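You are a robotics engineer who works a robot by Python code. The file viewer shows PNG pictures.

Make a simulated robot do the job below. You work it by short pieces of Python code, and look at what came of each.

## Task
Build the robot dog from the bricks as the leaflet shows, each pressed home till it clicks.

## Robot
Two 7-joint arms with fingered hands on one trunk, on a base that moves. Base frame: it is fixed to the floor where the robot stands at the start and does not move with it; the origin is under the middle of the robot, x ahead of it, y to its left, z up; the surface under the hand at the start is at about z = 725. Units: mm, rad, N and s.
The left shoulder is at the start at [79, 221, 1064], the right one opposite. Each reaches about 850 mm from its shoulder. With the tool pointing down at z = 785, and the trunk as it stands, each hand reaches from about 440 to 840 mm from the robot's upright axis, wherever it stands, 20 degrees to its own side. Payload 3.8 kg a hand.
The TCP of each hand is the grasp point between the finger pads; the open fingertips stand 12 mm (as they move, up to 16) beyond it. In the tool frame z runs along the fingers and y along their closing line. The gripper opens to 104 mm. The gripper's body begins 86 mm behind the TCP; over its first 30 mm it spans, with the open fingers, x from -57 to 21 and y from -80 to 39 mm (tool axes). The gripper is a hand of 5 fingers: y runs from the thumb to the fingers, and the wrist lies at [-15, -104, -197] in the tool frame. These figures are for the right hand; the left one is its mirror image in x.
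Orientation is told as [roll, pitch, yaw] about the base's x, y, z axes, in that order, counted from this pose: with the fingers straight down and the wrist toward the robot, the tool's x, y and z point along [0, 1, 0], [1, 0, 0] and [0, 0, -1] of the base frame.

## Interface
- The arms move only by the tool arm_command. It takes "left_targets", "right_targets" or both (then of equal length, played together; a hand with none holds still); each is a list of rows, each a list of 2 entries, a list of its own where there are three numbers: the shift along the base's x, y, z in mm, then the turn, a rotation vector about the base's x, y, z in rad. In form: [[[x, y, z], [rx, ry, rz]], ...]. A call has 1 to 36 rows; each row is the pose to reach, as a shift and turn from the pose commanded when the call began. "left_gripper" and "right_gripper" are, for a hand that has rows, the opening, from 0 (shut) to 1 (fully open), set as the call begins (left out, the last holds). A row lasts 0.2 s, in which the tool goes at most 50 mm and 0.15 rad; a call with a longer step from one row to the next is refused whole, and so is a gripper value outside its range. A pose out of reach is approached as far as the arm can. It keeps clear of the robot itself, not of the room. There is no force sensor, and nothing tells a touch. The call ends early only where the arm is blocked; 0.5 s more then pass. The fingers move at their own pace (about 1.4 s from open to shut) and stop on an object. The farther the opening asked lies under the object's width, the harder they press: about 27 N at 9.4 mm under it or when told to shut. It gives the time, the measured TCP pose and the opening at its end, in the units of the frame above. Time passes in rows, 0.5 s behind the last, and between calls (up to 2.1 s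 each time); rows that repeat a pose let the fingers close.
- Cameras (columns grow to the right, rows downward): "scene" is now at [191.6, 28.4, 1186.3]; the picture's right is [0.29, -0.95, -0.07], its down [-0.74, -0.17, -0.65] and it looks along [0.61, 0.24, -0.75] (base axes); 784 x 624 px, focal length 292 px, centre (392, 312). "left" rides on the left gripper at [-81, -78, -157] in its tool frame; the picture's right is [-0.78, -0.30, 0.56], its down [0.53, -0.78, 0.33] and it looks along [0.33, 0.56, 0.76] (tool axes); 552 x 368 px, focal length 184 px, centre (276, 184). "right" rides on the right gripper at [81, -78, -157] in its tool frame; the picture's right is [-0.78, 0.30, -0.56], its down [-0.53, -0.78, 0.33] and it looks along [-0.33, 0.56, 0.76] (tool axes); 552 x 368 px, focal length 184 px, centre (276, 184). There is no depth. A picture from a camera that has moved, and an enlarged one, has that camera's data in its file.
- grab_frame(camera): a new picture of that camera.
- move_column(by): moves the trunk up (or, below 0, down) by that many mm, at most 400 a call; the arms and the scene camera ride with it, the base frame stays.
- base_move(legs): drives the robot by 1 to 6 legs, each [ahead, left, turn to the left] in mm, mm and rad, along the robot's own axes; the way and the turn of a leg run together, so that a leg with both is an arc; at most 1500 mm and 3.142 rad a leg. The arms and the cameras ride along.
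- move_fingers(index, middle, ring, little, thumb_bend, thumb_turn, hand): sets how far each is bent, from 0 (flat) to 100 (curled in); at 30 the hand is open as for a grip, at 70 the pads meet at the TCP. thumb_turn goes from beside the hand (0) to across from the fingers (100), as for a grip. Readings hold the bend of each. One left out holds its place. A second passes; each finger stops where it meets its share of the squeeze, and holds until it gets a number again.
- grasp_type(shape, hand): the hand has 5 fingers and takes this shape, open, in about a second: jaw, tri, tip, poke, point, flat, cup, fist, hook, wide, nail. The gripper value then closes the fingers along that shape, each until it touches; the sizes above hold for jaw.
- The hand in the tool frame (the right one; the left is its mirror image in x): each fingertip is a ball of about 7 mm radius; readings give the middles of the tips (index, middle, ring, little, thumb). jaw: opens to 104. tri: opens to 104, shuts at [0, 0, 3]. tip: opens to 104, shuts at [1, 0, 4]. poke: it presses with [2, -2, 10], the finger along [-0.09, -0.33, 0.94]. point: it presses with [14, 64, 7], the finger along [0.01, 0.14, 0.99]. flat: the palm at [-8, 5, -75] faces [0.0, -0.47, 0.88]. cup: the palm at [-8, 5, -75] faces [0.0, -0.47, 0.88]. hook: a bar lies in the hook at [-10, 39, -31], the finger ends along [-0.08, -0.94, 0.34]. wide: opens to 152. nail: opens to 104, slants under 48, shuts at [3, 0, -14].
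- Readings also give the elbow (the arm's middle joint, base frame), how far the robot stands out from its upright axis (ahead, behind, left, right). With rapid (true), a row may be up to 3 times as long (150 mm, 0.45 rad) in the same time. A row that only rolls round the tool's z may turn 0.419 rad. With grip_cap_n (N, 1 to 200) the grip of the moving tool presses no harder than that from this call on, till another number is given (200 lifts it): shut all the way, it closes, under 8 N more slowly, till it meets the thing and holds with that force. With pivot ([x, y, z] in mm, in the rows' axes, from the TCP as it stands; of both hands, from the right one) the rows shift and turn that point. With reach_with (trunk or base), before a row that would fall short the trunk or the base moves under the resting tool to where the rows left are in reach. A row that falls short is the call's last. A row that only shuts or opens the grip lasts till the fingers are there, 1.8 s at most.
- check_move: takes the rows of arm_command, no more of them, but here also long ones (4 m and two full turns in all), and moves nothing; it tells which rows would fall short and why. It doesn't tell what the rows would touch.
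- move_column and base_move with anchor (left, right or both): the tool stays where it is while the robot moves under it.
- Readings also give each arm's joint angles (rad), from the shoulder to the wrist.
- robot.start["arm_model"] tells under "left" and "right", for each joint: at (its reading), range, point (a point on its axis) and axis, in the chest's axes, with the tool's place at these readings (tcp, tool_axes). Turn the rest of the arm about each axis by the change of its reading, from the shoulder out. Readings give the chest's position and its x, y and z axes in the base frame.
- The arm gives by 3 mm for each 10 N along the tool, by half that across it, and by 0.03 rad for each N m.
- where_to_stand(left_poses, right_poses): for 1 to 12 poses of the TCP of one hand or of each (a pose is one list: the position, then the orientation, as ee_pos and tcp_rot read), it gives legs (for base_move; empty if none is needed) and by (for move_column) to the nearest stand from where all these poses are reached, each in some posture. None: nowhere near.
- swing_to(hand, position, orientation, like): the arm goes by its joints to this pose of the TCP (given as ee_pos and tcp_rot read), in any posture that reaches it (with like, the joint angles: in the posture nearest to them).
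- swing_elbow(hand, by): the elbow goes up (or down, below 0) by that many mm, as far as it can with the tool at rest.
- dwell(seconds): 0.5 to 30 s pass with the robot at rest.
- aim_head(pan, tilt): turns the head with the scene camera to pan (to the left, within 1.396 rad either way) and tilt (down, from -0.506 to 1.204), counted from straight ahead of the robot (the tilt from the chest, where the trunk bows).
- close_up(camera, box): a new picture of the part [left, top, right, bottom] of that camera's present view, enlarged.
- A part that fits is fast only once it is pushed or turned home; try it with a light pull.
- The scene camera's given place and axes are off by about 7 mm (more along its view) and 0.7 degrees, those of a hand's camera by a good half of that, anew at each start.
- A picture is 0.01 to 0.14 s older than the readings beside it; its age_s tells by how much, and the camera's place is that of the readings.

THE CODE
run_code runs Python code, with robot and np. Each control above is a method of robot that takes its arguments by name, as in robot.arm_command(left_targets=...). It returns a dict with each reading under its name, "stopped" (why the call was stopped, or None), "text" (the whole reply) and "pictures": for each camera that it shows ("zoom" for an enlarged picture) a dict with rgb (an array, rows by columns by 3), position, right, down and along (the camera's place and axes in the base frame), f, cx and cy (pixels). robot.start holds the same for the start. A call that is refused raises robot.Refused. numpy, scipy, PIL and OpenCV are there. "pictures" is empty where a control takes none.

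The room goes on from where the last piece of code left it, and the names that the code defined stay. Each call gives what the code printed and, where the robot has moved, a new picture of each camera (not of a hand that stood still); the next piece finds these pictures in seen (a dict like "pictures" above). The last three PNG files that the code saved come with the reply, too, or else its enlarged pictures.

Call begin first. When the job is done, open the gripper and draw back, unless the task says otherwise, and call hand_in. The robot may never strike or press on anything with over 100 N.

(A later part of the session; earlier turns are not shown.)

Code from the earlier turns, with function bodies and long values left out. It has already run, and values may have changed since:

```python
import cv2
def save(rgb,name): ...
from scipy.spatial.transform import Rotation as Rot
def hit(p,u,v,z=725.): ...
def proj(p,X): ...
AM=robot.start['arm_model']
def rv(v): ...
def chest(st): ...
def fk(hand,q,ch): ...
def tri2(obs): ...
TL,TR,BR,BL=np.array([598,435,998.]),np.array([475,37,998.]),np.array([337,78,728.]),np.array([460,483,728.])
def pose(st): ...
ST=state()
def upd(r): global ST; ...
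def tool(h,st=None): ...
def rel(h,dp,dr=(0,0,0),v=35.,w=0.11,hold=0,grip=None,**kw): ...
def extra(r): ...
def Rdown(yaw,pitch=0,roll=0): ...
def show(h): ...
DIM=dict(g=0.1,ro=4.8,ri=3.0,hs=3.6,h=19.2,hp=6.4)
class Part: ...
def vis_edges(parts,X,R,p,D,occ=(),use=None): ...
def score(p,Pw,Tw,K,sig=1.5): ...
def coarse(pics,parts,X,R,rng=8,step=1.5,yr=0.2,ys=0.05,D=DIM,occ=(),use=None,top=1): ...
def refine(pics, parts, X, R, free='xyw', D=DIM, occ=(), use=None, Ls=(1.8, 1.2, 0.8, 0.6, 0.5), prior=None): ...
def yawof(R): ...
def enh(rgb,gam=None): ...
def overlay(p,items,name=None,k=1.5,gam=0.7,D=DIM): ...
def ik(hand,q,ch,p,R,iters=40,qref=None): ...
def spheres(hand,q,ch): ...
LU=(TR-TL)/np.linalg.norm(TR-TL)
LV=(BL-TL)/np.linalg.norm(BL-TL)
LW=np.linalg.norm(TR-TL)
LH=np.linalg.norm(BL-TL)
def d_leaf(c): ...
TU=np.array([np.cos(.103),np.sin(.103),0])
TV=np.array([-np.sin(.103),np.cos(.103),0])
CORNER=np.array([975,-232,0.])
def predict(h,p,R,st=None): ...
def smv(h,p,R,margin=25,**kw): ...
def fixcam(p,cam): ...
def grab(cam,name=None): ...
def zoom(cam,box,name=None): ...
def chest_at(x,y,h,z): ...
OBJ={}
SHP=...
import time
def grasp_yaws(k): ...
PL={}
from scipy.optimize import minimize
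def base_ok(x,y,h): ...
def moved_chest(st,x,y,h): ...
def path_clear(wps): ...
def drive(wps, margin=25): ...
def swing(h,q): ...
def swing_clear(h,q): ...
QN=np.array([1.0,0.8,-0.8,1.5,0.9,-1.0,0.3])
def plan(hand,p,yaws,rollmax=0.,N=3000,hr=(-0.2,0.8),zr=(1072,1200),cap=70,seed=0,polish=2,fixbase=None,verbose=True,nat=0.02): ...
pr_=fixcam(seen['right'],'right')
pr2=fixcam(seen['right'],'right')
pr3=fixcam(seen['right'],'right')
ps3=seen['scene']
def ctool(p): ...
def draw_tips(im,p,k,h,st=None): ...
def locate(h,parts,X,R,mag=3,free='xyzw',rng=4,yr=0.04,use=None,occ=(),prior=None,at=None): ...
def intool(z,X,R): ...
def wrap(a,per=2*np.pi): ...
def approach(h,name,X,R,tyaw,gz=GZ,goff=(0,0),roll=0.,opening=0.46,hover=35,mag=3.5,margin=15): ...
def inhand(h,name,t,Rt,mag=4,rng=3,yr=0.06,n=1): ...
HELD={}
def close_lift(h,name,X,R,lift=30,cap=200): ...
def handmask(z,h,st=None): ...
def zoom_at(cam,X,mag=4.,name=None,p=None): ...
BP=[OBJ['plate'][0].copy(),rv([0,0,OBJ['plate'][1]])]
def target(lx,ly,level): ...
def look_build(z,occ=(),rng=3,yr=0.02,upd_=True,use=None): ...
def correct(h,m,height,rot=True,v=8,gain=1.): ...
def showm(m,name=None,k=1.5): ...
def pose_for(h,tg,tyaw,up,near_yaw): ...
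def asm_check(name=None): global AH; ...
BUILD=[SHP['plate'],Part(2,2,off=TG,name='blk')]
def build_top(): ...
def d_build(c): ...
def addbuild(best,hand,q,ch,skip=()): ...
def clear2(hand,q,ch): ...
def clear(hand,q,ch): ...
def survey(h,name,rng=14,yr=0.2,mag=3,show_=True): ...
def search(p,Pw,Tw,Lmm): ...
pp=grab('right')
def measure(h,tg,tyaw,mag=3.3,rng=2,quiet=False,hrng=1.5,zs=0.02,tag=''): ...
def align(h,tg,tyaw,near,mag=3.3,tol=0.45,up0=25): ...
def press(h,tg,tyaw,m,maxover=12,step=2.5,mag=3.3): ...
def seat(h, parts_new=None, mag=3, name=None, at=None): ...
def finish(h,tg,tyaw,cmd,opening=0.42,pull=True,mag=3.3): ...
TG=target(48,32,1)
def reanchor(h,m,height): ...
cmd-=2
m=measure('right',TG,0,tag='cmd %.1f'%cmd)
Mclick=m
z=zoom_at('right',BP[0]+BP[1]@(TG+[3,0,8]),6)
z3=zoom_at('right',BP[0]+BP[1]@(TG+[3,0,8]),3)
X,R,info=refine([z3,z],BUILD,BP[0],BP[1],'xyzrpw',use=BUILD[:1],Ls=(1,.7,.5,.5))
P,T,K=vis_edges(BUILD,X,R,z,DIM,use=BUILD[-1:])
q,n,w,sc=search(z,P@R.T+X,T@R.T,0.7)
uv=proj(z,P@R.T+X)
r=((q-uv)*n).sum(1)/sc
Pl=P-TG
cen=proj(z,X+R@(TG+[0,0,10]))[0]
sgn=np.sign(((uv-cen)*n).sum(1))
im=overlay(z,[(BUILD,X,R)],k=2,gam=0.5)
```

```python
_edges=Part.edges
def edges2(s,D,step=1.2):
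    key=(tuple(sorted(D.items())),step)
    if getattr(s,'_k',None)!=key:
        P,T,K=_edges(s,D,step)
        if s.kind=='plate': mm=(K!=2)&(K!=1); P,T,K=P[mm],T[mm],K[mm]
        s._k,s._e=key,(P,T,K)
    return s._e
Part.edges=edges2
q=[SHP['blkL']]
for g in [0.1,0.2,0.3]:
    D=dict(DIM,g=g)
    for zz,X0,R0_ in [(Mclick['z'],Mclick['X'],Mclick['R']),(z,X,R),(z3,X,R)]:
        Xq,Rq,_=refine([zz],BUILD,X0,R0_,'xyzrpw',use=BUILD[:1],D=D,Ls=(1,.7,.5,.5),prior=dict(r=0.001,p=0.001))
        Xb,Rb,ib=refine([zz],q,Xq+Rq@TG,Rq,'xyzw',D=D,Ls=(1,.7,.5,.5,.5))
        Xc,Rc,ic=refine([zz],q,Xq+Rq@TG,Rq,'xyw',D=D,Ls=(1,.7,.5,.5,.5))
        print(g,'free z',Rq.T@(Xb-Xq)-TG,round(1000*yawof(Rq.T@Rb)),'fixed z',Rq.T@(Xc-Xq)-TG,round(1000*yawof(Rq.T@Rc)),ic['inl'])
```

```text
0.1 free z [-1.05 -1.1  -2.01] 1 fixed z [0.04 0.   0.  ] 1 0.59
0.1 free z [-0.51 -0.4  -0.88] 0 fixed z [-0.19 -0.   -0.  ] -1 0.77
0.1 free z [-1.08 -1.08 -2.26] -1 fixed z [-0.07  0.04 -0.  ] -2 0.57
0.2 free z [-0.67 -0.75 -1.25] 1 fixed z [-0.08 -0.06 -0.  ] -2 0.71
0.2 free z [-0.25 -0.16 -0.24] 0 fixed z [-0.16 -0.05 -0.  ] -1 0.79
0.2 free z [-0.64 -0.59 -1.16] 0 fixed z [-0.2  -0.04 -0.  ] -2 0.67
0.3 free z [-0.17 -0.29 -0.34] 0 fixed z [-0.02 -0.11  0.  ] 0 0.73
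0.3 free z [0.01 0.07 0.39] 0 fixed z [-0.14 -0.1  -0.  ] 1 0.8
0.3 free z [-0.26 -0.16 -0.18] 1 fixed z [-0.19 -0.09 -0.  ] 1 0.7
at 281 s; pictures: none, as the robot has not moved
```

```python
DIM['g']=0.28
def keep_tilt(Rn,Rt):
    # take the new yaw, keep the anchored tilt (both in the tool frame)
    d=Rt.T@Rn; return Rt@rv([0,0,yawof(d)])
def measure(h,tg,tyaw,mag=3.3,rng=2,quiet=False,hrng=1.5,zs=0.6,tag='',ts=0.004):
    name,t,Rt=HELD[h]; q=[SHP[name]]; rnd=q[0].kind=='round'
    p=grab(h); tp,tR=ctool(p); z=zoom_at(h,tp+tR@(t+[4,0,0]),mag,p=p); tp,tR=ctool(z)
    Xb,Rb=coarse([z],q,tp+tR@t,tR@Rt,rng=hrng,step=0.75,yr=0 if rnd else 0.03,ys=0.03)
    Xb,Rb,ib=refine([z],q,Xb,Rb,'xyzrp' if rnd else 'xyzrpw',prior=dict(z=zs,r=ts,p=ts),Ls=(1.5,1.0,0.7,0.5))
    tn,Rn=intool(z,Xb,Rb); HELD[h]=(name,np.r_[tn[:2]-(tn[2]-t[2])*np.array([-0.47*(1 if h=='right' else -1),0.45]),t[2]],keep_tilt(Rn,Rt))
    X,R,it=look_build(z,[(q,Xb,Rb)],rng=rng)
    e=R.T@(Xb-X)-tg; Rrel=R.T@Rb; per=np.pi/2 if q[0].nx==q[0].ny and q[0].kind=='box' else (np.pi if q[0].kind=='box' else 2*np.pi)
    ey=0 if rnd else wrap(yawof(Rrel)-tyaw,per); up=Rrel[:,2]; er=np.array([-up[1],up[0],ey])
    if not quiet: print(tag,'err',e,'mrad',np.round(er*1000),'inl',ib['inl'],it['inl'],'hand',np.round(tn,1),'build',np.round(X,1),round(yawof(R),3))
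    return dict(z=z,e=e,er=er,X=X,R=R,Xb=Xb,Rb=Rb,q=q,tp=tp,ib=ib,it=it)
def correct(h,m,height,rot=True,bounce=5.):
    dr=-m['R']@m['er']*rot; d=m['R']@(np.array([0,0,height])-m['e'])
    dp=d+(rv(dr)-np.eye(3))@(m['tp']-m['Xb']); dr=dr.tolist(); top=max(0,dp[2]+bounce)
    rows=[[[0,0,top],[0,0,0]]] if dp[2]>0.5 else []
    rows+=[[[dp[0],dp[1],top],dr]]
    n=int(np.ceil((top-dp[2])/2.6)) if top-dp[2]<8 else 4
    rows+=[[[dp[0],dp[1],top+(dp[2]-top)*k/n],dr] for k in range(1,n+1)]
    rows=[[[float(x) for x in a],b] for a,b in rows]
    upd(robot.arm_command(**{h+'_targets':rows+rows[-1:]}))
def fine(h,tg,tyaw,mag=3.3,tol=0.3,n=6,m=None):
    for k in range(n):
        if m is not None: 
            L=8*max(m['q'][0].nx,m['q'][0].ny); correct(h,m,5.8,rot=np.abs(m['er']).max()*L>0.2)
        m=measure(h,tg,tyaw,mag,tag='fine'); L=8*max(m['q'][0].nx,m['q'][0].ny)
        if np.linalg.norm(m['e'][:2])<tol and abs(m['er'][2])*L<0.3 and m['e'][2]<7: break
    return m
def align(h,tg,tyaw,near,mag=3.3,tol=0.3,up0=25):
    p_,Rg=pose_for(h,tg,tyaw,up0,near); cur=tool(h)[0]
    if np.linalg.norm((cur-p_)[:2])>15:
        hi=max(cur[2],p_[2],build_top()+45)
        if hi>cur[2]+5: smv(h,[cur[0],cur[1],hi],tool(h)[1])
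        smv(h,[p_[0],p_[1],hi],Rg)
        m=measure(h,tg,tyaw,mag*0.8,rng=5,tag='high'); p_,Rg=pose_for(h,tg,tyaw,up0,near)
    smv(h,p_,Rg,v=15,margin=15)
    m=measure(h,tg,tyaw,mag,rng=4,tag='hover'); 
    if m['it']['inl']<0.35 or m['ib']['inl']<0.3: showm(m,'a.png',2); raise Exception('poor fit')
    correct(h,m,11); m=measure(h,tg,tyaw,mag,tag='11')
    return fine(h,tg,tyaw,mag,tol,m=m)
def press(h,tg,tyaw,m,maxover=12,step=2.5,mag=3.3,tries=3,lim=0.55):
    for tr in range(tries):
        cmd=m['e'][2]; d=cmd-2.0; rel(h,[0,0,-d],v=2.5,hold=1); cmd-=d; m=measure(h,tg,tyaw,mag,tag='cmd %.1f'%cmd)
        if np.linalg.norm(m['e'][:2])<lim or m['e'][2]<3.4 or tr==tries-1: break
        m['e'][2]=cmd; m=fine(h,tg,tyaw,mag,m=m)
    while cmd>-maxover:
        rel(h,[0,0,-step],hold=1); cmd-=step; m=measure(h,tg,tyaw,mag,tag='cmd %.1f'%cmd)
        if m['e'][2]<0.8 and cmd<-7: break
        if cmd<-4 and m['e'][2]>3.9 and np.linalg.norm(m['e'][:2])>0.7: print('stuck on top'); break
    return m,cmd
def pulltest(h,tg,tyaw,mag=3):
    name,t,Rt=HELD[h]; q=SHP[name]; new=Part(q.nx,q.ny,q.kind,tg,tyaw); A=BUILD+[new]
    p=grab(h); tp,tR=ctool(p); z=zoom_at(h,tp+tR@(t+[4,0,0]),mag,p=p); tp,tR=ctool(z)
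    Xb=tp+tR@t; R=rv([0,0,yawof(BP[1])]); best=None
    for dz in (0,1,-1):
        X,R2=coarse([z],A,Xb-R@tg+[0,0,dz],R,rng=2,step=1,yr=0.02,ys=0.02)
        X,R2,info=refine([z],A,X,R2,'xyzrpw',Ls=(2.5,1.8,1.2,.8,.5,.5))
        if best is None or info['inl']>best[2]['inl']: best=(X,R2,info)
    X,R2,info=best; P,T,K=vis_edges(A,X,R2,z,DIM,use=[new]); sc=score(z,P@R2.T+X,T@R2.T,K,1.0)
    print('pull: build under the brick rose by %.1f'%((X+R2@[tg[0],tg[1],0])[2]-723.3),'rigid fit',info,'brick score %.2f'%sc,'tilt',np.round(Rot.from_matrix(R2).as_euler('xyz')[:2]*1000))
def finish(h,tg,tyaw,cmd,opening=0.42,pull=True,mag=3.3):
    name=HELD[h][0]; q=SHP[name]
    if pull:
        rel(h,[0,0,-cmd+3.5],v=3,hold=2); pulltest(h,tg,tyaw); rel(h,[0,0,-4.5],v=3,hold=1)
    else: rel(h,[0,0,-cmd-0.5],v=3,hold=1)
    rel(h,[0,0,0],grip=opening); rel(h,[0,0,22],v=8); HELD.pop(h)
    BUILD.append(Part(q.nx,q.ny,q.kind,tg,tyaw,name))
    return seat(h,name='a.png')
def inhand(h,name,t,Rt,mag=4,rng=3,yr=0.06,level=False):
    q=[SHP[name]]; p=grab(h); tp,tR=ctool(p); X=tp+tR@t; R=tR@Rt; rnd=q[0].kind=='round'
    z=zoom_at(h,X+[0,0,10],mag,p=p); tp,tR=ctool(z); X=tp+tR@t; R=tR@Rt
    X,R=coarse([z],q,X,R,rng=rng,step=0.75,yr=0 if rnd else yr,ys=0.03)
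    ts=0.001 if level else 0.005
    X,R,info=refine([z],q,X,R,'xyzrp' if rnd else 'xyzrpw',prior=dict(z=0.6,r=ts,p=ts))
    t,Rt=intool(z,X,R); e=Rot.from_matrix(R).as_euler('xyz')
    print(' in hand',t,'tilt/yaw world',np.round(e*1000),info,'w',ST[h+'_width'])
    return z,X,R,t,Rt
def close_lift(h,name,X,R,lift=30,cap=200,mag=4):
    p=grab(h); t,Rt=intool(p,X,R)
    rel(h,[0,0,0],grip=0,grip_cap_n=cap); upd(robot.dwell(seconds=0.5))
    z0,X0,R0_,t,Rt=inhand(h,name,t,Rt,mag,level=True)
    rel(h,[0,0,lift],v=8,hold=1)
    z,X,R,t,Rt=inhand(h,name,t,Rt,mag)
    HELD[h]=(name,t,Rt)
    overlay(z,[([SHP[name]],X,R)],'a.png',k=1,gam=0.6)
rel('right',[0,0,60])
for k in ['blkA']:
    print(OBJ[k],-(OBJ[k][0]-CORNER)@TU)
    PL[k]=plan('right',OBJ[k][0]+[0,0,15],[a for a in grasp_yaws(k) if -1.7<a<2.2],rollmax=0.2,hr=(-0.3,1.2),N=6000,polish=3)
```

```text
(array([815.07, 529.64, 724.  ]), np.float64(0.5072813950096956)) 80.77568330961485
right yaw 0.51 roll 0.20 [ -38.1   311.35    1.07 1072.  ] [ 0.94  1.   -0.35  0.8   1.11 -0.89  0.11] -8
at 282 s; pictures: scene, right
```

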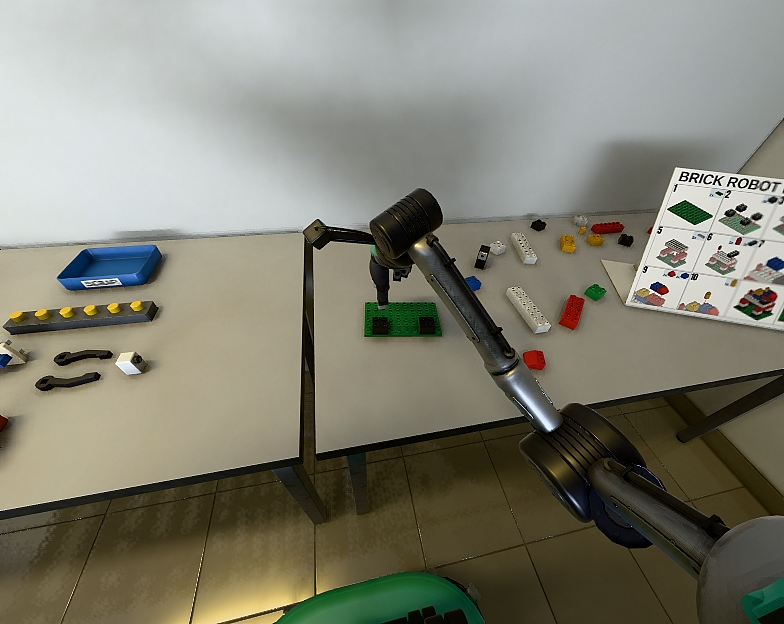

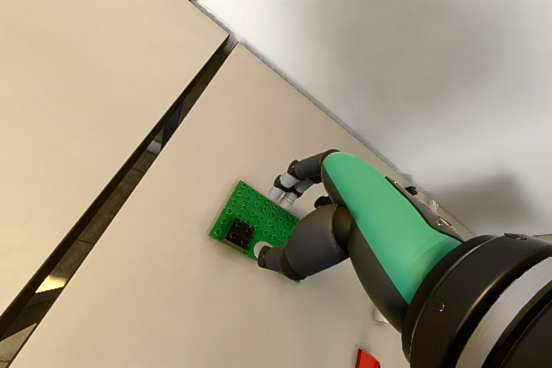

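```python
pn=fixcam(seen['right'],'right')
def uw(X): return np.array([-(X-CORNER)@TU,(X-CORNER)@TV,(X-np.array([320,-275,0]))@TU])
for P_,uv in [(pp,(135,3)),(pp,(260,74)),(pp,(350,117)),(pn,(239,43)),(pn,(300,97))]: X=hit(P_,*uv,724); print(uv,X,uw(X))
for P_,uv in [(pr_,(0,227)),(pr_,(200,247)),(pr2,(0,158)),(pr2,(200,236)),(pr3,(0,201)),(pr3,(200,243))]: X=hit(P_,*uv,724); print('near',uv,X,uw(X))
print(tri2([(pr3,360,43),(pr3,390,13),(pp,490,84),(pp,540,59),(pr2,520,141)]))
z=zoom('right',[170,0,310,93],'a.png')
```

```text
(135, 3) [922.79 737.66 724.  ] [-47.76 969.88 703.71]
(260, 74) [905.82 518.03 724.  ] [ -8.3  753.17 664.25]
(350, 117) [917.42 195.05 724.  ] [ 13.37 430.7  642.58]
(239, 43) [ 796.37 1240.95  724.  ] [  26.24 1483.51  629.71]
(300, 97) [ 799.34 1054.65  724.  ] [  42.44 1297.9   613.51]
near (0, 227) [211.79 719.89 724.  ] [ 661.3  1025.31   -5.35]
near (200, 247) [235.28 538.81 724.  ] [656.54 842.78  -0.59]
near (0, 158) [208.98 780.24 724.  ] [ 657.88 1085.63   -1.93]
near (200, 236) [225.78 576.17 724.  ] [662.16 880.92  -6.21]
near (0, 201) [269.93 185.89 724.  ] [658.36 488.16  -2.41]
near (200, 243) [291.35 -38.5  724.  ] [660.13 262.76  -4.18]
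[1017.36 -259.72]
at 282 s; pictures: a.png
```

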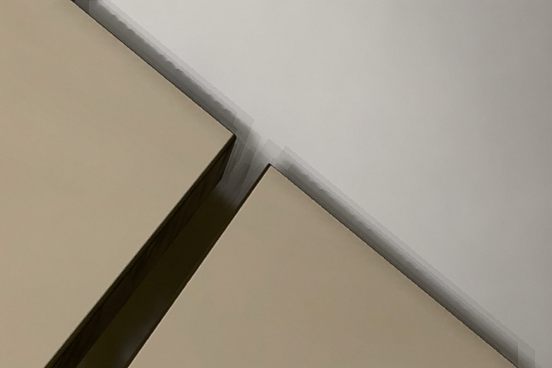

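```python
for uv in [(270,164),(515,366),(235,135),(72,1)]: X=hit(z,*uv,724); print(uv,X,uw(X))
ims=[cv2.resize(enh(P_['rgb'],0.7),None,fx=1,fy=1) for P_ in (pp,pr3)]
save(np.hstack(ims),'a.png')
```

```text
(270, 164) [ 799.41 1243.71  724.  ] [  22.92 1485.95  633.02]
(515, 366) [ 817.22 1057.41  724.  ] [  24.37 1298.8   631.58]
(235, 135) [ 797.4  1266.08  724.  ] [  22.63 1508.4   633.32]
(72, 1) [ 788.2  1358.99  724.  ] [  22.22 1601.76  633.73]
at 282 s; pictures: a.png
```

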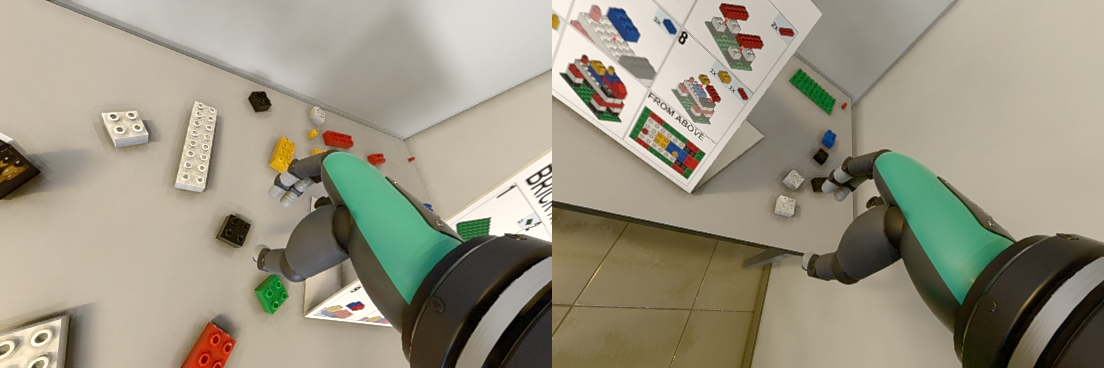

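```python
def allclear(hand,q,ch):
    S=spheres(hand,q,ch); C=np.array([s[0] for s in S]); r=np.array([s[1] for s in S]); arm=np.array([s[2] not in('fing','palm','hand') for s in S]); fg=~arm
    d=C-TL; dl=np.linalg.norm(d-np.outer(np.clip(d@LU,0,LW),LU)-np.outer(np.clip(d@LV,0,LH),LV),axis=1)-r
    u=(C-np.array([320,-275,0]))@TU
    return np.concatenate([dl,(-(C-CORNER)@TU-r)*(1+2*fg),((C-CORNER)@TV-r)*(1+2*fg),(np.hypot(np.maximum(0,-u),np.maximum(0,C[:,2]-750))-r)[arm]])
def Rtool(yaw,roll=0.,pitch=0.): return Rdown(yaw)@rv([0,roll,0])@rv([pitch,0,0])
def plan(hand,p,yaws,rollmax=0.,N=3000,hr=(-0.2,0.8),zr=(1072,1200),cap=60,seed=0,polish=2,fixbase=None,verbose=True,nat=0.015,bm=32,pitch=0.,lift=0):
    rs=np.random.RandomState(seed); rg=np.array(AM[hand]['range']); sg=1 if hand=='left' else -1; c=[]
    for i in range(N):
        h=rs.uniform(*hr); y=p[1]+rs.uniform(-500,600); z=zr[0]+(zr[1]-zr[0])*rs.rand()**2
        x=0; x=x+(base_ok(0,max(y,400),h)+ (max(y,400)-y)*TU[1]-bm-1-(rs.exponential(120) if rs.rand()<0.4 else 0))/TU[0]
        if fixbase is not None: x,y,h,z=fixbase
        elif base_ok(x,y,h)<bm-3: continue
        yw=yaws[rs.randint(len(yaws))]; ro=rs.uniform(-rollmax,rollmax); R=Rtool(yw,ro,pitch)
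        ch=chest_at(x,y,h,z); d=np.linalg.norm(p+R@[15*sg,-104,-197]-ch[0]-ch[1]@[40,221*sg,0])
        if d>615 or d<300: continue
        q,e=ik(hand,QN+rs.randn(7)*[.6,.5,.5,.2,.6,.4,.6],ch,p,R,iters=20)
        if e>2e-3: continue
        m=allclear(hand,q,ch).min(); jm=np.minimum(q-rg[:,0],rg[:,1]-q).min()
        c.append((-min(m,cap)/100+nat*((q-QN)**2).sum()+max(0,0.2-jm)*2,np.r_[x/300,y/300,h,z/300,q,ro,min(m,cap)/100],yw))
        if len(c)>200: break
    c.sort(key=lambda a:a[0]); out=[]
    def unpack(v): return v[0]*300,v[1]*300,v[2],v[3]*300,v[4:11],v[11],v[12]*100
    for _,v0,yw in c[:polish]:
        def eq(v):
            x,y,h,z,q,ro,m=unpack(v); pc,Rc,_,_=fk(hand,q,chest_at(x,y,h,z))
            return np.r_[(pc-p)/200,Rot.from_matrix(Rc@Rtool(yw,ro,pitch).T).as_rotvec()]
        def ine(v):
            x,y,h,z,q,ro,m=unpack(v); ch=chest_at(x,y,h,z)
            return np.r_[allclear(hand,q,ch)-m,base_ok(x,y,h)-(bm if fixbase is None else 0),d_leaf(ch[0]+[0,0,-100])-200-m]/100
        bd=[(-2,1),(-0.1,4),hr,(zr[0]/300,zr[1]/300)]+[(a+.2,b-.2) for a,b in rg]+[(-rollmax,rollmax),(-1,cap/100)]; bd[7]=(0.65,2.3)
        if fixbase is not None:
            for i in range(4): bd[i]=(v0[i]-1e-6,v0[i]+1e-6)
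        s=minimize(lambda v:-v[12]+nat*((v[4:11]-QN)**2).sum()+0.5*v[11]**2+0.1*(v[3]-1072/300)+0.3*max(0,1-v[7])**2,np.clip(v0,*np.array(bd).T),constraints=[dict(type='eq',fun=eq),dict(type='ineq',fun=ine)],bounds=bd,method='SLSQP',options=dict(maxiter=35,ftol=3e-4))
        if np.abs(eq(s.x)).max()<0.01 and ine(s.x).min()>-0.02: out.append((s.fun,unpack(s.x),yw))
    if not out: 
        if verbose: print(hand,'none',len(c))
        return None
    f,o,yw=min(out,key=lambda a:a[0]); res=dict(hand=hand,base=np.array(o[:3]),z=o[3],q=o[4],roll=o[5],m=o[6],yaw=yw)
    if verbose: print(hand,'yaw %.2f roll %.2f'%(yw,o[5]),np.array(o[:4]),o[4],round(o[6]))
    return res
OBJ['y22']=(np.array([725,387,724.]),0.08); OBJ['y24']=(np.array([710,487,724.]),-0.41)
t0=time.time()
for k in ['blkA','w22b','red26b','yr','y22','blkB']:
    print(k)
    for h in ['right','left']:
        PL[k,h]=plan(h,OBJ[k][0]+[0,0,16],grasp_yaws(k),rollmax=0.25,hr=(-0.3,1.7) if h=='right' else (-1.6,0.3),N=2500,polish=2)
print(time.time()-t0)
```

```text
blkA
right yaw 0.51 roll -0.25 [ -23.75  529.2     1.42 1072.  ] [ 0.29  2.04 -1.56  1.35  1.35  0.17  1.1 ] 60
left yaw 0.51 roll -0.02 [ -25.15  275.75   -0.56 1072.  ] [ 1.03  1.08 -0.69  0.98  0.7  -1.07  0.97] 60
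w22b
right yaw -0.35 roll 0.25 [  -0.09  217.94    1.35 1072.  ] [ 0.6   1.84 -1.14  1.36  1.16 -0.61  1.89] 45
left yaw 1.22 roll -0.25 [   8.77   74.39   -1.08 1072.  ] [ 0.55  1.89 -1.47  1.12  1.6  -0.59  2.01] 36
red26b
right yaw 0.15 roll -0.02 [  19.92   71.06    1.39 1072.  ] [ 0.65  1.84 -1.07  1.53  1.08 -0.72  1.47] 60
left yaw 0.15 roll 0.18 [  33.1   338.88   -1.47 1073.87] [ 0.36  2.18 -1.43  1.71  1.14 -0.45  1.89] 60
yr
right yaw 0.80 roll -0.04 [  35.03   59.46    1.5  1072.  ] [ 0.64  1.84 -1.09  1.42  1.5  -0.38  0.61] 60
left yaw -0.40 roll -0.01 [ -53.51  554.81   -0.9  1072.  ] [ 1.09  1.02 -0.78  1.04  0.91 -0.92  0.49] 60
y22
right yaw -1.49 roll -0.04 [ -50.54  670.83    1.32 1072.  ] [ 0.6   1.88 -1.93  0.96  2.28 -0.84  1.69] 60
left yaw -1.49 roll -0.12 [ -37.98  589.82   -1.15 1072.  ] [ 0.62  1.13 -0.07  0.88  1.65 -1.26 -0.98] 60
blkB
right yaw 0.85 roll -0.01 [  -1.59   82.5     1.17 1072.  ] [ 0.74  1.71 -0.97  1.61  1.37 -0.48  0.47] 60
left yaw 0.85 roll 0.17 [   0.49   43.16   -1.2  1072.  ] [ 0.34  2.15 -1.55  1.58  1.57 -0.51  1.82] 60
84.0824761390686
at 282 s; pictures: none, as the robot has not moved
```

```python
def simulate(steps,h='right',st=None,verbose=True):
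    st=st or ST; q=np.array(st[h+'_joint angles']); b=pose(st); ch=chest(st); o='left' if h=='right' else 'right'
    for s_ in steps:
        worst={}
        def acc(q,ch,b):
            cs=dict(clear2(h,q,ch)); cs['base']=(round(base_ok(*b)),''); cs['o']=min(clear2(o,st[o+'_joint angles'],ch).values())
            for k,v in cs.items():
                if k not in worst or v[0]<worst[k][0]: worst[k]=v
        e=0
        if s_[0]=='b':
            w=np.array(s_[1],float)
            for tgt in (np.r_[w[:2],b[2]],w):
                b0=b.copy()
                for t in np.linspace(0,1,8): b=b0+(tgt-b0)*t; ch=moved_chest(st,*b); acc(q,ch,b)
        else:
            p0,Rc,_,_=fk(h,q,ch); dp=np.array(s_[1])-p0; dr=Rot.from_matrix(s_[2]@Rc.T).as_rotvec(); n=int(max(np.linalg.norm(dp)/35,np.linalg.norm(dr)/0.12))+1
            for k in range(1,n+1): q,e1=ik(h,q,ch,p0+dp*k/n,rv(dr*k/n)@Rc); e=max(e,e1); acc(q,ch,b)
        if verbose: print(s_[0],np.round(np.array(s_[1],float),2),'q',q,'e %.3f'%e,dict(sorted(worst.items(),key=lambda a:a[1][0])[:3]))
    return q
PL['blkA']=plan('right',OBJ['blkA'][0]+[0,0,16],[0.507],rollmax=0.0,hr=(1.2,1.7),N=2500,polish=3)
show('right')
Xa=OBJ['blkA'][0]; b=PL['blkA']['base']
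def fr(b,v): return rv([0,0,b[2]])@np.array(v,float)+[b[0],b[1],0]
b1=(-250,480,0.103); b2=(-250,480,b[2])
simulate([('a',fr(pose(ST),[500,-330,900]),Rdown(-0.1)),('b',(-330,1080,0.103)),('b',b1),('a',fr(b1,[430,-480,1050]),Rdown(-0.6)),('b',b2),('b',b),('a',Xa+[-30,0,326],Rdown(0.5)),('a',Xa+[0,0,16],Rdown(0.5))]);
```

```text
right yaw 0.51 roll -0.00 [  37.13  176.09    1.6  1072.  ] [ 0.63  1.84 -1.16  1.28  1.48 -0.43  0.93] 43
right [405.6, 1065.7, 829.0] [0.013, -0.005, -0.012] w 44.7 q [0.859, 0.209, -0.508, 1.843, 0.115, -1.737, 0.637] elb [99.1, 861.8, 841.9]
a [335.91 822.98 900.  ] q [ 0.59  0.58  0.14  2.22  0.51 -1.92  0.37] e 0.000 {'table': (71, 'fing'), 'build': (72, 'fing'), 'base': (193, '')}
b [-330.  1080.     0.1] q [ 0.59  0.58  0.14  2.22  0.51 -1.92  0.37] e 0.000 {'table': (132, 'fing'), 'build': (176, 'fing'), 'base': (193, '')}
b [-250.   480.     0.1] q [ 0.59  0.58  0.14  2.22  0.51 -1.92  0.37] e 0.000 {'leaf': (114, 'fing'), 'table': (132, 'fing'), 'o': (232, 'elbow')}
a [ 227.07   46.76 1050.  ] q [ 0.57  1.3   0.44  2.04  1.02 -2.01  0.8 ] e 0.000 {'leaf': (124, 'fing'), 'table': (153, 'fing'), 'side': (266, 'elbow')}
b [-250.   480.     1.6] q [ 0.57  1.3   0.44  2.04  1.02 -2.01  0.8 ] e 0.000 {'o': (-21, 'elbow'), 'leaf': (136, 'fing'), 'table': (183, 'elbow')}
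b [ 37.13 176.09   1.6 ] q [ 0.57  1.3   0.44  2.04  1.02 -2.01  0.8 ] e 0.000 {'leaf': (-31, 'elbow'), 'o': (2, 'wrist'), 'base': (32, '')}
a [ 785.07  529.64 1050.  ] q [ 0.28  1.32  0.96  1.35  0.63 -1.8   0.3 ] e 0.001 {'leaf': (-49, 'elbow'), 'base': (32, ''), 'back': (44, 'palm')}
a [815.07 529.64 740.  ] q [ 0.14  0.77  0.93  1.3   0.41 -1.22  0.22] e 0.000 {'leaf': (-52, 'elbow'), 'table': (-18, 'fing'), 'back': (15, 'palm')}
at 282 s; pictures: none, as the robot has not moved
```

```python
def _clear2(hand,q,ch):
    best={}
    for c,r,tag in spheres(hand,q,ch):
        u=(c-np.array([320,-275,0]))@TU
        ds=dict(leaf=d_leaf(c)-r,back=-(c-CORNER)@TU-r,side=(c-CORNER)@TV-r,table=np.hypot(max(0,-u),max(0,c[2]-755))-r,aisle=np.linalg.norm([max(0,c[0]+680),max(0,760-c[1]),max(0,c[2]-1000)])-r)
        for k,v in ds.items():
            if k not in best or v<best[k][0]: best[k]=(round(float(v)),tag)
    return best
def raised(P,p,pitch=0.,zs=(740,800,880,960,1050),back=25):
    ch=chest_at(*P['base'],P['z']); q=P['q']; R=Rtool(P['yaw'],P['roll'],pitch)
    for z_ in zs:
        pt=np.array([p[0],p[1],z_])-TU*back*min(1,(z_-740)/100)
        q,e=ik('right',q,ch,pt,R); c=clear2('right',q,ch); print(z_,q,'e%.3f'%e,'elbow',fk('right',q,ch)[2][3],dict(sorted(c.items(),key=lambda a:a[1][0])[:3]))
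    return q
qhi=raised(PL['blkA'],Xa)
for k in ['blkB','red26b','w22b','yr','y22']:
    print(k); raised(PL[k,'right'],OBJ[k][0],zs=(740,880,1050))
```

```text
740 [ 0.63  1.84 -1.16  1.28  1.48 -0.43  0.93] e0.000 elbow [ 545.32  258.74 1113.46] {'table': (-18, 'fing'), 'back': (14, 'palm'), 'leaf': (43, 'elbow')}
800 [ 0.67  1.99 -1.13  1.43  1.53 -0.51  0.92] e0.000 elbow [ 534.22  239.18 1154.56] {'back': (30, 'palm'), 'table': (32, 'fing'), 'leaf': (62, 'fore')}
880 [ 0.72  2.14 -1.05  1.5   1.66 -0.65  0.8 ] e0.000 elbow [ 517.76  217.33 1188.92] {'back': (39, 'palm'), 'leaf': (77, 'wrist'), 'table': (112, 'fing')}
960 [ 0.76  2.21 -0.92  1.46  1.77 -0.82  0.67] e0.000 elbow [ 506.65  205.78 1205.89] {'back': (39, 'palm'), 'leaf': (133, 'elbow'), 'table': (192, 'fing')}
1050 [ 0.72  2.24 -0.72  1.32  1.85 -1.03  0.54] e0.000 elbow [ 498.79  208.84 1219.84] {'back': (39, 'palm'), 'leaf': (147, 'elbow'), 'table': (266, 'upper')}
blkB
740 [ 0.74  1.71 -0.97  1.61  1.37 -0.48  0.47] e0.000 elbow [ 503.83  -42.34 1085.52] {'table': (-18, 'fing'), 'leaf': (60, 'elbow'), 'back': (125, 'palm')}
880 [ 0.84  1.96 -0.82  1.8   1.59 -0.71  0.39] e0.000 elbow [ 474.49  -74.55 1149.2 ] {'leaf': (24, 'cam'), 'table': (112, 'fing'), 'side': (144, 'elbow')}
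1050 [ 0.8   1.97 -0.34  1.63  1.76 -1.17  0.25] e0.001 elbow [ 470.84  -69.65 1165.61] {'leaf': (125, 'elbow'), 'back': (150, 'palm'), 'side': (158, 'elbow')}
red26b
740 [ 0.65  1.84 -1.07  1.53  1.08 -0.72  1.47] e0.000 elbow [ 533.74   50.35 1117.09] {'table': (-18, 'fing'), 'leaf': (60, 'elbow'), 'back': (61, 'fing')}
880 [ 0.74  2.14 -0.93  1.73  1.36 -0.89  1.28] e0.000 elbow [ 497.93   15.22 1191.24] {'leaf': (69, 'cam'), 'back': (86, 'fing'), 'table': (112, 'fing')}
1050 [ 0.73  2.27 -0.6   1.55  1.65 -1.18  0.95] e0.000 elbow [ 472.2     9.16 1228.11] {'back': (86, 'fing'), 'leaf': (145, 'upper'), 'side': (228, 'elbow')}
w22b
740 [ 0.6   1.84 -1.14  1.36  1.16 -0.61  1.89] e0.000 elbow [ 512.98  176.14 1115.32] {'table': (-18, 'fing'), 'back': (15, 'fing'), 'leaf': (45, 'elbow')}
880 [ 0.68  2.17 -1.05  1.59  1.42 -0.75  1.7 ] e0.000 elbow [ 471.74  144.3  1199.46] {'back': (40, 'fing'), 'leaf': (77, 'wrist'), 'table': (112, 'fing')}
1050 [ 0.69  2.32 -0.77  1.43  1.72 -1.05  1.33] e0.000 elbow [ 441.76  137.07 1237.62] {'back': (40, 'fing'), 'leaf': (170, 'elbow'), 'table': (267, 'upper')}
yr
740 [ 0.64  1.84 -1.09  1.42  1.5  -0.38  0.61] e0.000 elbow [ 548.53   94.99 1115.03] {'table': (-18, 'fing'), 'leaf': (60, 'elbow'), 'back': (62, 'palm')}
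880 [ 0.74  2.12 -0.97  1.63  1.71 -0.6   0.49] e0.000 elbow [ 518.5    55.37 1186.65] {'leaf': (30, 'cam'), 'back': (87, 'palm'), 'table': (112, 'fing')}
1050 [ 0.75  2.22 -0.63  1.44  1.92 -1.    0.27] e0.000 elbow [ 499.57   47.56 1216.43] {'back': (87, 'palm'), 'leaf': (134, 'upper'), 'side': (265, 'elbow')}
y22
740 [ 0.6   1.88 -1.93  0.96  2.28 -0.84  1.69] e0.000 elbow [ 452.31  587.22 1118.03] {'table': (-18, 'fing'), 'leaf': (60, 'fore'), 'back': (60, 'cam')}
880 [ 0.55  2.28 -1.76  1.23  2.18 -0.97  1.62] e0.000 elbow [ 402.11  575.7  1220.86] {'leaf': (48, 'hand'), 'back': (85, 'cam'), 'table': (112, 'fing')}
1050 [ 0.53  2.45 -1.62  1.    2.24 -1.3   1.35] e0.000 elbow [ 369.51  580.23 1260.76] {'back': (85, 'cam'), 'leaf': (101, 'fing'), 'table': (268, 'upper')}
at 282 s; pictures: none, as the robot has not moved
```

```python
smv('right',fr(pose(ST),[520,-300,900]),Rdown(-0.1))
drive([(-370,1000,0.103)])
qhi=raised(PL['blkA'],Xa,zs=(900,1070))
print(swing_clear('right',qhi))
r=swing('right',qhi); show('right'); print(extra(r))
b=PL['blkA']['base']
print(path_clear([(-260,560,0.103),(-260,560,b[2]),(-100,b[1],b[2]),b]))
print(path_clear([(-260,700,0.103),(-260,700,b[2]),(-100,b[1],b[2]),b]))
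```

```text
base [-368.7  998.     0.1] {'rtable': (121, 'elbow'), 'rbuild': (158, 'fing'), 'base': (193, ''), 'laisle': (252, 'elbow')}
900 [ 0.73  2.16 -1.02  1.5   1.7  -0.68  0.77] e0.000 elbow [ 514.28  213.95 1194.76] {'back': (40, 'palm'), 'leaf': (90, 'wrist'), 'table': (132, 'fing')}
1070 [ 0.69  2.25 -0.67  1.27  1.88 -1.07  0.51] e0.000 elbow [ 495.97  213.1  1225.37] {'back': (40, 'palm'), 'leaf': (153, 'elbow'), 'table': (266, 'upper')}
{'leaf': (270, 'fing'), 'back': (618, 'fing'), 'side': (534, 'palm'), 'table': (64, 'fing'), 'aisle': (377, 'upper'), 'build': (277, 'fing')}
right [41.7, 275.1, 1070.5] [0.005, 0.001, -0.989] w 44.7 q [0.686, 2.257, -0.67, 1.269, 1.894, -1.066, 0.504] elb [-294.5, 545.9, 1225.1]
[]
{'base': (32, ''), 'rback': (41, 'palm'), 'rleaf': (61, 'fing'), 'rside': (89, 'palm')}
{'base': (32, ''), 'rback': (41, 'palm'), 'rleaf': (68, 'fing'), 'laisle': (108, 'upper')}
at 290 s; pictures: scene, right, left
```

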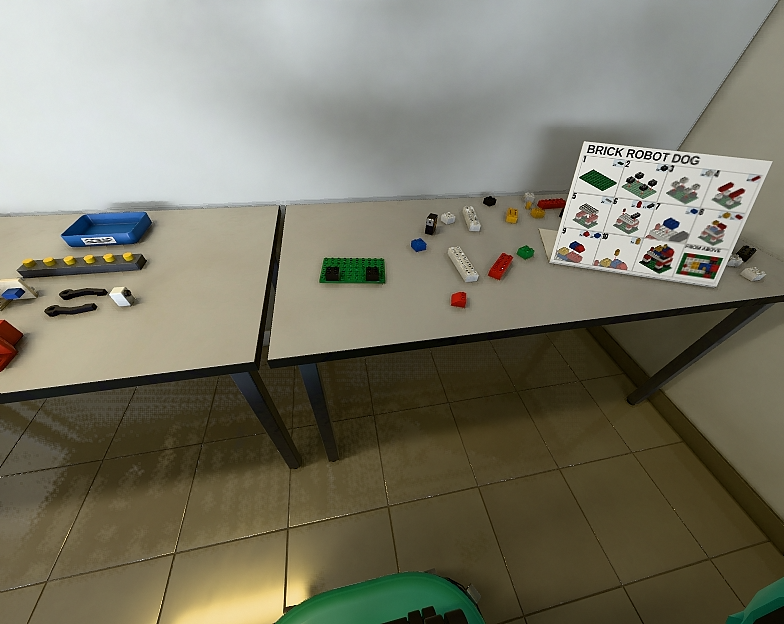

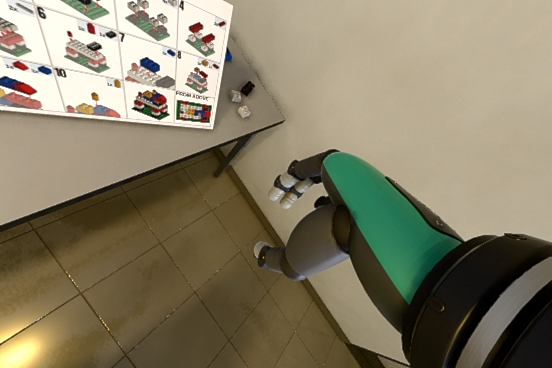

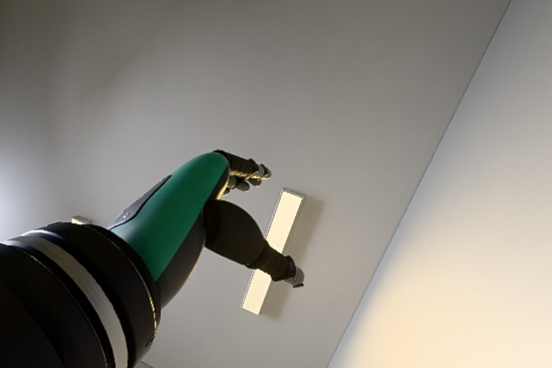

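```python
pc=seen['scene']
print([hit(ps3,415,441,0),hit(pc,633,404,0),hit(pc,333,461,0),hit(pc,295,468,0)])
LEGS=[np.array([385,-205,0.]),np.array([228,1150,0.]),np.array([215,1300,0.])]
print(ST['stands out'])
def base_ok(x,y,h):
    c=np.array([x,y,0]); Rz=rv([0,0,h])
    cs=np.array([[175,190,0],[175,-190,0],[-270,190,0],[-270,-190,0]])@Rz.T+c
    m1=-((cs-np.array([320,-275,0]))@TU).max()
    cb=np.array([[320,200,0],[320,-200,0],[220,345,0],[220,-345,0],[-220,345,0],[-220,-345,0],[-345,220,0],[-345,-220,0]])@Rz.T+c
    m2=((cb-CORNER)@TV).min(); m3=1e3
    for L in LEGS:
        l=np.abs(Rz.T@(L-c))[:2]; m3=min(m3,max(l[0]-345,l[1]-345,(l[0]+l[1]-575)/1.414)-30)
    return min(m1,m2,m3)
print(base_ok(*b))
drive([(-260,650,b[2]),(-120,b[1]+20,b[2])])
upd(robot.aim_head(pan=-1.39,tilt=0.6)); print(ST['stands out'])
```

```text
[array([ 362.98, -204.63,    0.  ]), array([ 362.28, -221.96,    0.  ]), array([ 225.41, 1128.22,    0.  ]), array([ 212.16, 1266.55,    0.  ])]
[401.0, 380.0, 548.0, 827.0]
32.00020373272653
base [-115.4   199.4     1.59] {'rleaf': (63, 'fing'), 'laisle': (112, 'upper'), 'rside': (176, 'palm'), 'base': (177, '')}
[401.0, 381.0, 548.0, 826.0]
at 301 s; pictures: scene, right, left
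```

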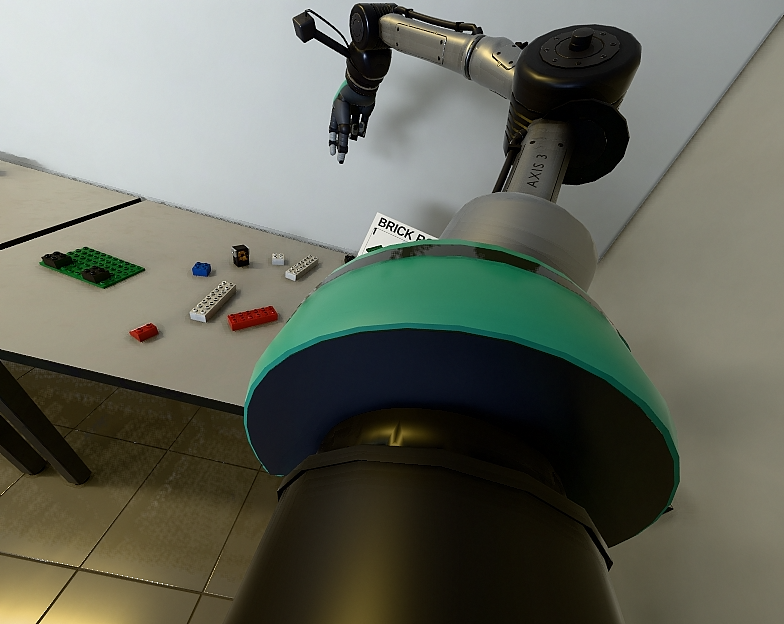

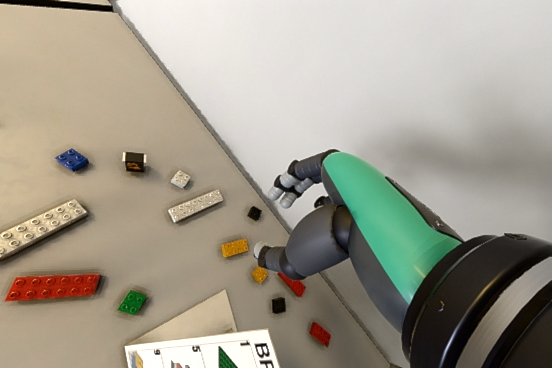

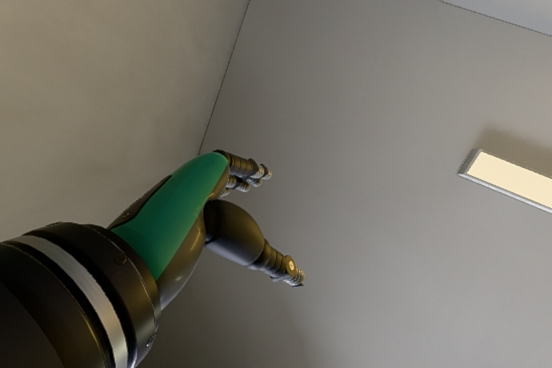

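```python
OBJ['blkB']=(np.array([722,298,724.]),0.)
for k in ['y22','y24','red24','blue22','red26a']: survey('right',k,rng=16,mag=6,show_=False)
X,R,info=survey('right','blkB',rng=16,mag=6,yr=0.78)
LEGS=[np.array([363,-213,0.]),np.array([225,1128,0.]),np.array([212,1266,0.])]
drive([(30,b[1]+5,b[2])],margin=25); show('right'); print(ST['stands out'])
simulate([('a',Xa+[-25,0,160],Rdown(0.5)),('a',Xa+[0,0,16],Rdown(0.5))]);
```

```text
survey y22 [724.87 390.35 724.  ] 0.078 {'n': 304, 'inl': 0.7, 'rms': 0.13}
survey y24 [708.94 489.63 724.  ] -0.413 {'n': 629, 'inl': 0.71, 'rms': 0.14}
survey red24 [777.24 130.08 724.  ] -1.309 {'n': 616, 'inl': 0.74, 'rms': 0.13}
survey blue22 [535.54 835.57 724.  ] 0.365 {'n': 366, 'inl': 0.68, 'rms': 0.11}
survey red26a [443.26 620.55 724.  ] -0.689 {'n': 888, 'inl': 0.59, 'rms': 0.11}
survey blkB [722.04 290.58 724.  ] -0.62 {'n': 367, 'inl': 0.77, 'rms': 0.13}
base [ 27.   181.     1.59] {'base': (37, ''), 'rback': (48, 'palm'), 'rleaf': (110, 'fing'), 'rtable': (267, 'upper')}
right [780.8, 532.8, 1071.3] [0.002, 0.004, 0.501] w 44.7 q [0.686, 2.257, -0.67, 1.271, 1.894, -1.066, 0.504] elb [485.4, 221.6, 1227.6]
[401.0, 371.0, 548.0, 825.0]
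a [790.07 529.64 884.  ] q [ 0.71  2.13 -1.04  1.46  1.7  -0.65  0.76] e 0.000 {'back': (39, 'palm'), 'base': (40, ''), 'leaf': (81, 'wrist')}
a [815.07 529.64 740.  ] q [ 0.6   1.82 -1.15  1.24  1.55 -0.42  0.87] e 0.000 {'table': (-18, 'fing'), 'back': (15, 'palm'), 'leaf': (38, 'elbow')}
at 303 s; pictures: scene, right, left, b.png
```

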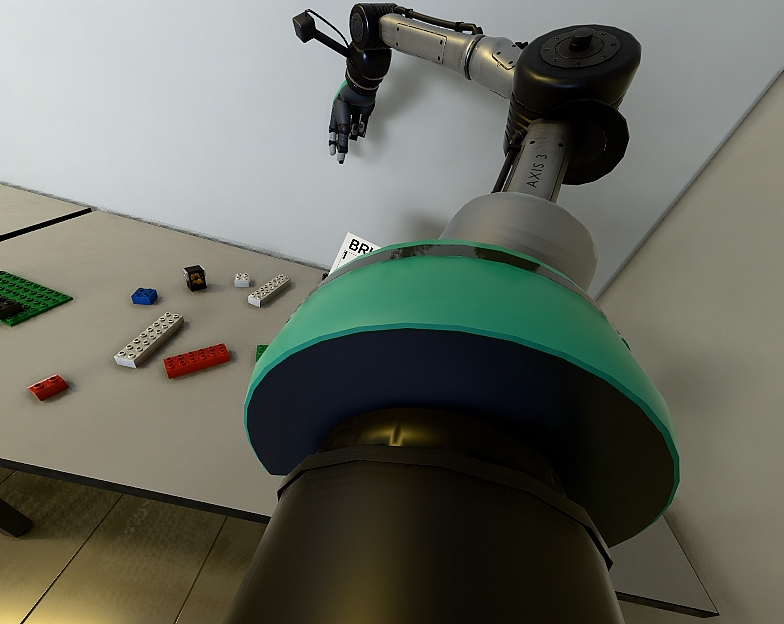

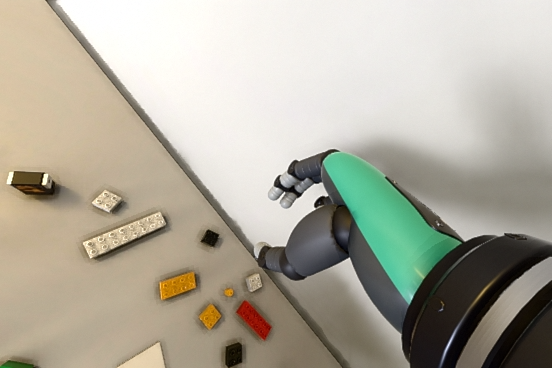

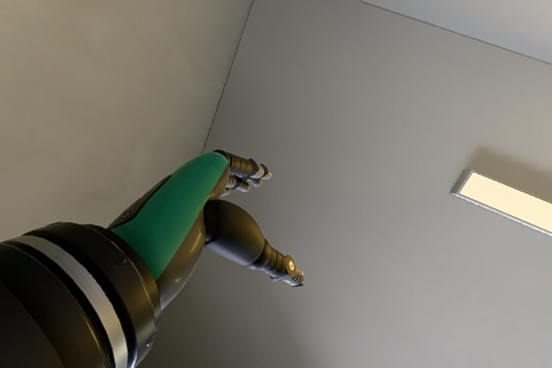

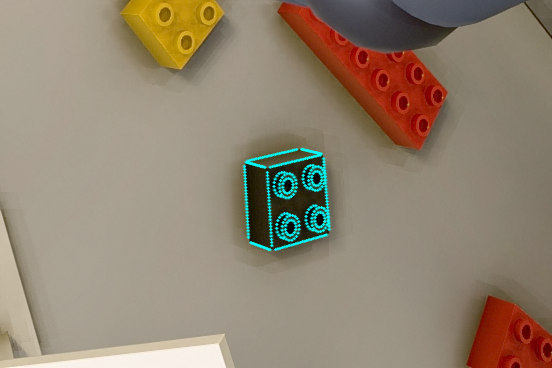

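```python
ps=seen['scene']; im=ps['rgb'].copy()
for c,r_,tag in spheres('right',ST['right_joint angles'],chest(ST)):
    d=c-ps['position']; n=d/np.linalg.norm(d); a=np.cross(n,[0,0,1]); a/=np.linalg.norm(a); b_=np.cross(n,a)
    if tag=='upper' and np.linalg.norm(d)<330: continue
    pts=np.array([c+r_*(a*np.cos(t)+b_*np.sin(t)) for t in np.linspace(0,6.283,30)]); cv2.polylines(im,[proj(ps,pts).astype(np.int32)],True,(255,255,0),1)
save(cv2.resize(im[:300,250:700],None,fx=2,fy=2),'a.png')
p_,R_,pts,axs=fk('right',ST['right_joint angles'],chest(ST)); print(pts,axs[2:4])
```

```text
[[ 177.32  264.38 1063.11]
 [ 246.3   265.8  1063.06]
 [ 314.48  243.37 1113.19]
 [ 484.75  218.36 1227.46]
 [ 565.16  287.6  1252.35]
 [ 696.48  467.11 1269.01]
 [ 725.31  483.17 1225.08]] [[ 0.78 -0.26  0.57]
 [-0.5   0.29  0.81]]
at 303 s; pictures: a.png
```

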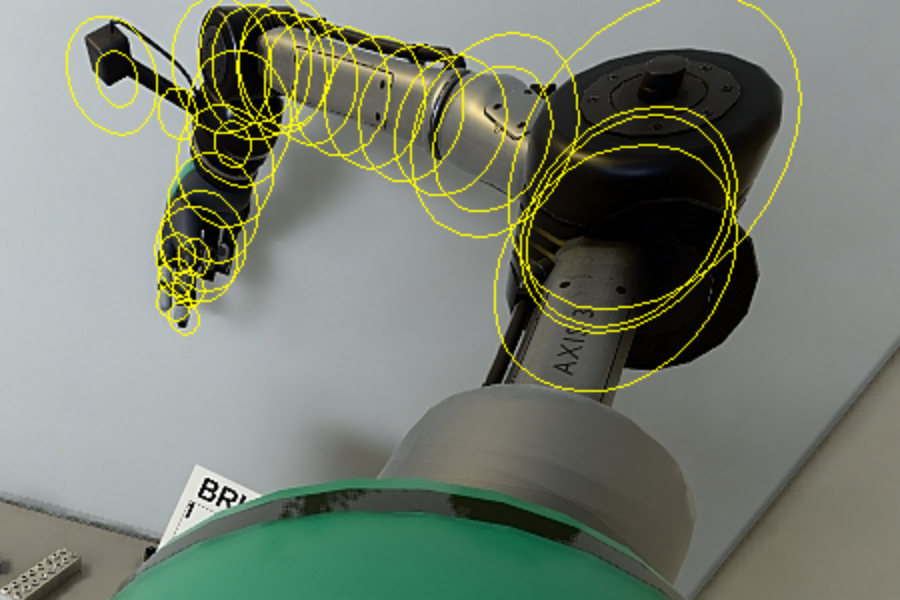

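```python
_spheres=spheres
def spheres(hand,q,ch):
    S=_spheres(hand,q,ch); p,R,pts,axs=fk(hand,q,ch)
    u=pts[3]-pts[2]; u/=np.linalg.norm(u); f=pts[5]-pts[3]; o=-(f-(f@u)*u); o/=np.linalg.norm(o)
    S.append((pts[3]-50*u+25*o,45,'flange')); return S
def now(h='right'):
    c=clear2(h,ST[h+'_joint angles'],chest(ST)); c.pop('table'); return dict(sorted(c.items(),key=lambda a:a[1][0])[:3])
def stepmove(h,p,R,step=60,leafmin=28,margin=8,v=25):
    p=np.array(p,float)
    while True:
        p0,Rc=tool(h); d=p-p0; L=np.linalg.norm(d); dr=Rot.from_matrix(R@Rc.T).as_rotvec(); k=min(1,step/max(L,1e-6),0.3/max(np.linalg.norm(dr),1e-6))
        if k>0.8: k=1
        pt,Rt=p0+d*k,rv(dr*k)@Rc
        q,e,w=predict(h,pt,Rt)
        if w['leaf'][0]<leafmin: raise Exception(f'leaf clearance {w}')
        smv(h,pt,Rt,margin=margin,v=v); print(np.round(tool(h)[0]),np.array(ST[h+'_joint angles']),now(h))
        if k==1: break
stepmove('right',Xa+[-22,0,95],Rdown(0.507))
X,R,info=survey('right','blkA',rng=6)
```

```text
[ 784.  531. 1010.] [ 0.75  2.23 -0.81  1.38  1.83 -0.94  0.58] {'back': (45, 'palm'), 'leaf': (142, 'elbow'), 'side': (425, 'elbow')}
[786. 530. 950.] [ 0.75  2.2  -0.94  1.44  1.78 -0.8   0.65] {'back': (42, 'palm'), 'leaf': (131, 'wrist'), 'side': (424, 'elbow')}
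[790. 530. 891.] [ 0.73  2.14 -1.04  1.47  1.7  -0.66  0.74] {'back': (39, 'palm'), 'leaf': (85, 'wrist'), 'side': (430, 'elbow')}
[792. 530. 819.] [ 0.67  2.04 -1.12  1.45  1.59 -0.53  0.87] {'back': (36, 'palm'), 'leaf': (58, 'wrist'), 'side': (444, 'elbow')}
survey blkA [814.8  532.07 724.  ] 0.492 {'n': 368, 'inl': 0.72, 'rms': 0.15}
at 308 s; pictures: scene, right, b.png
```

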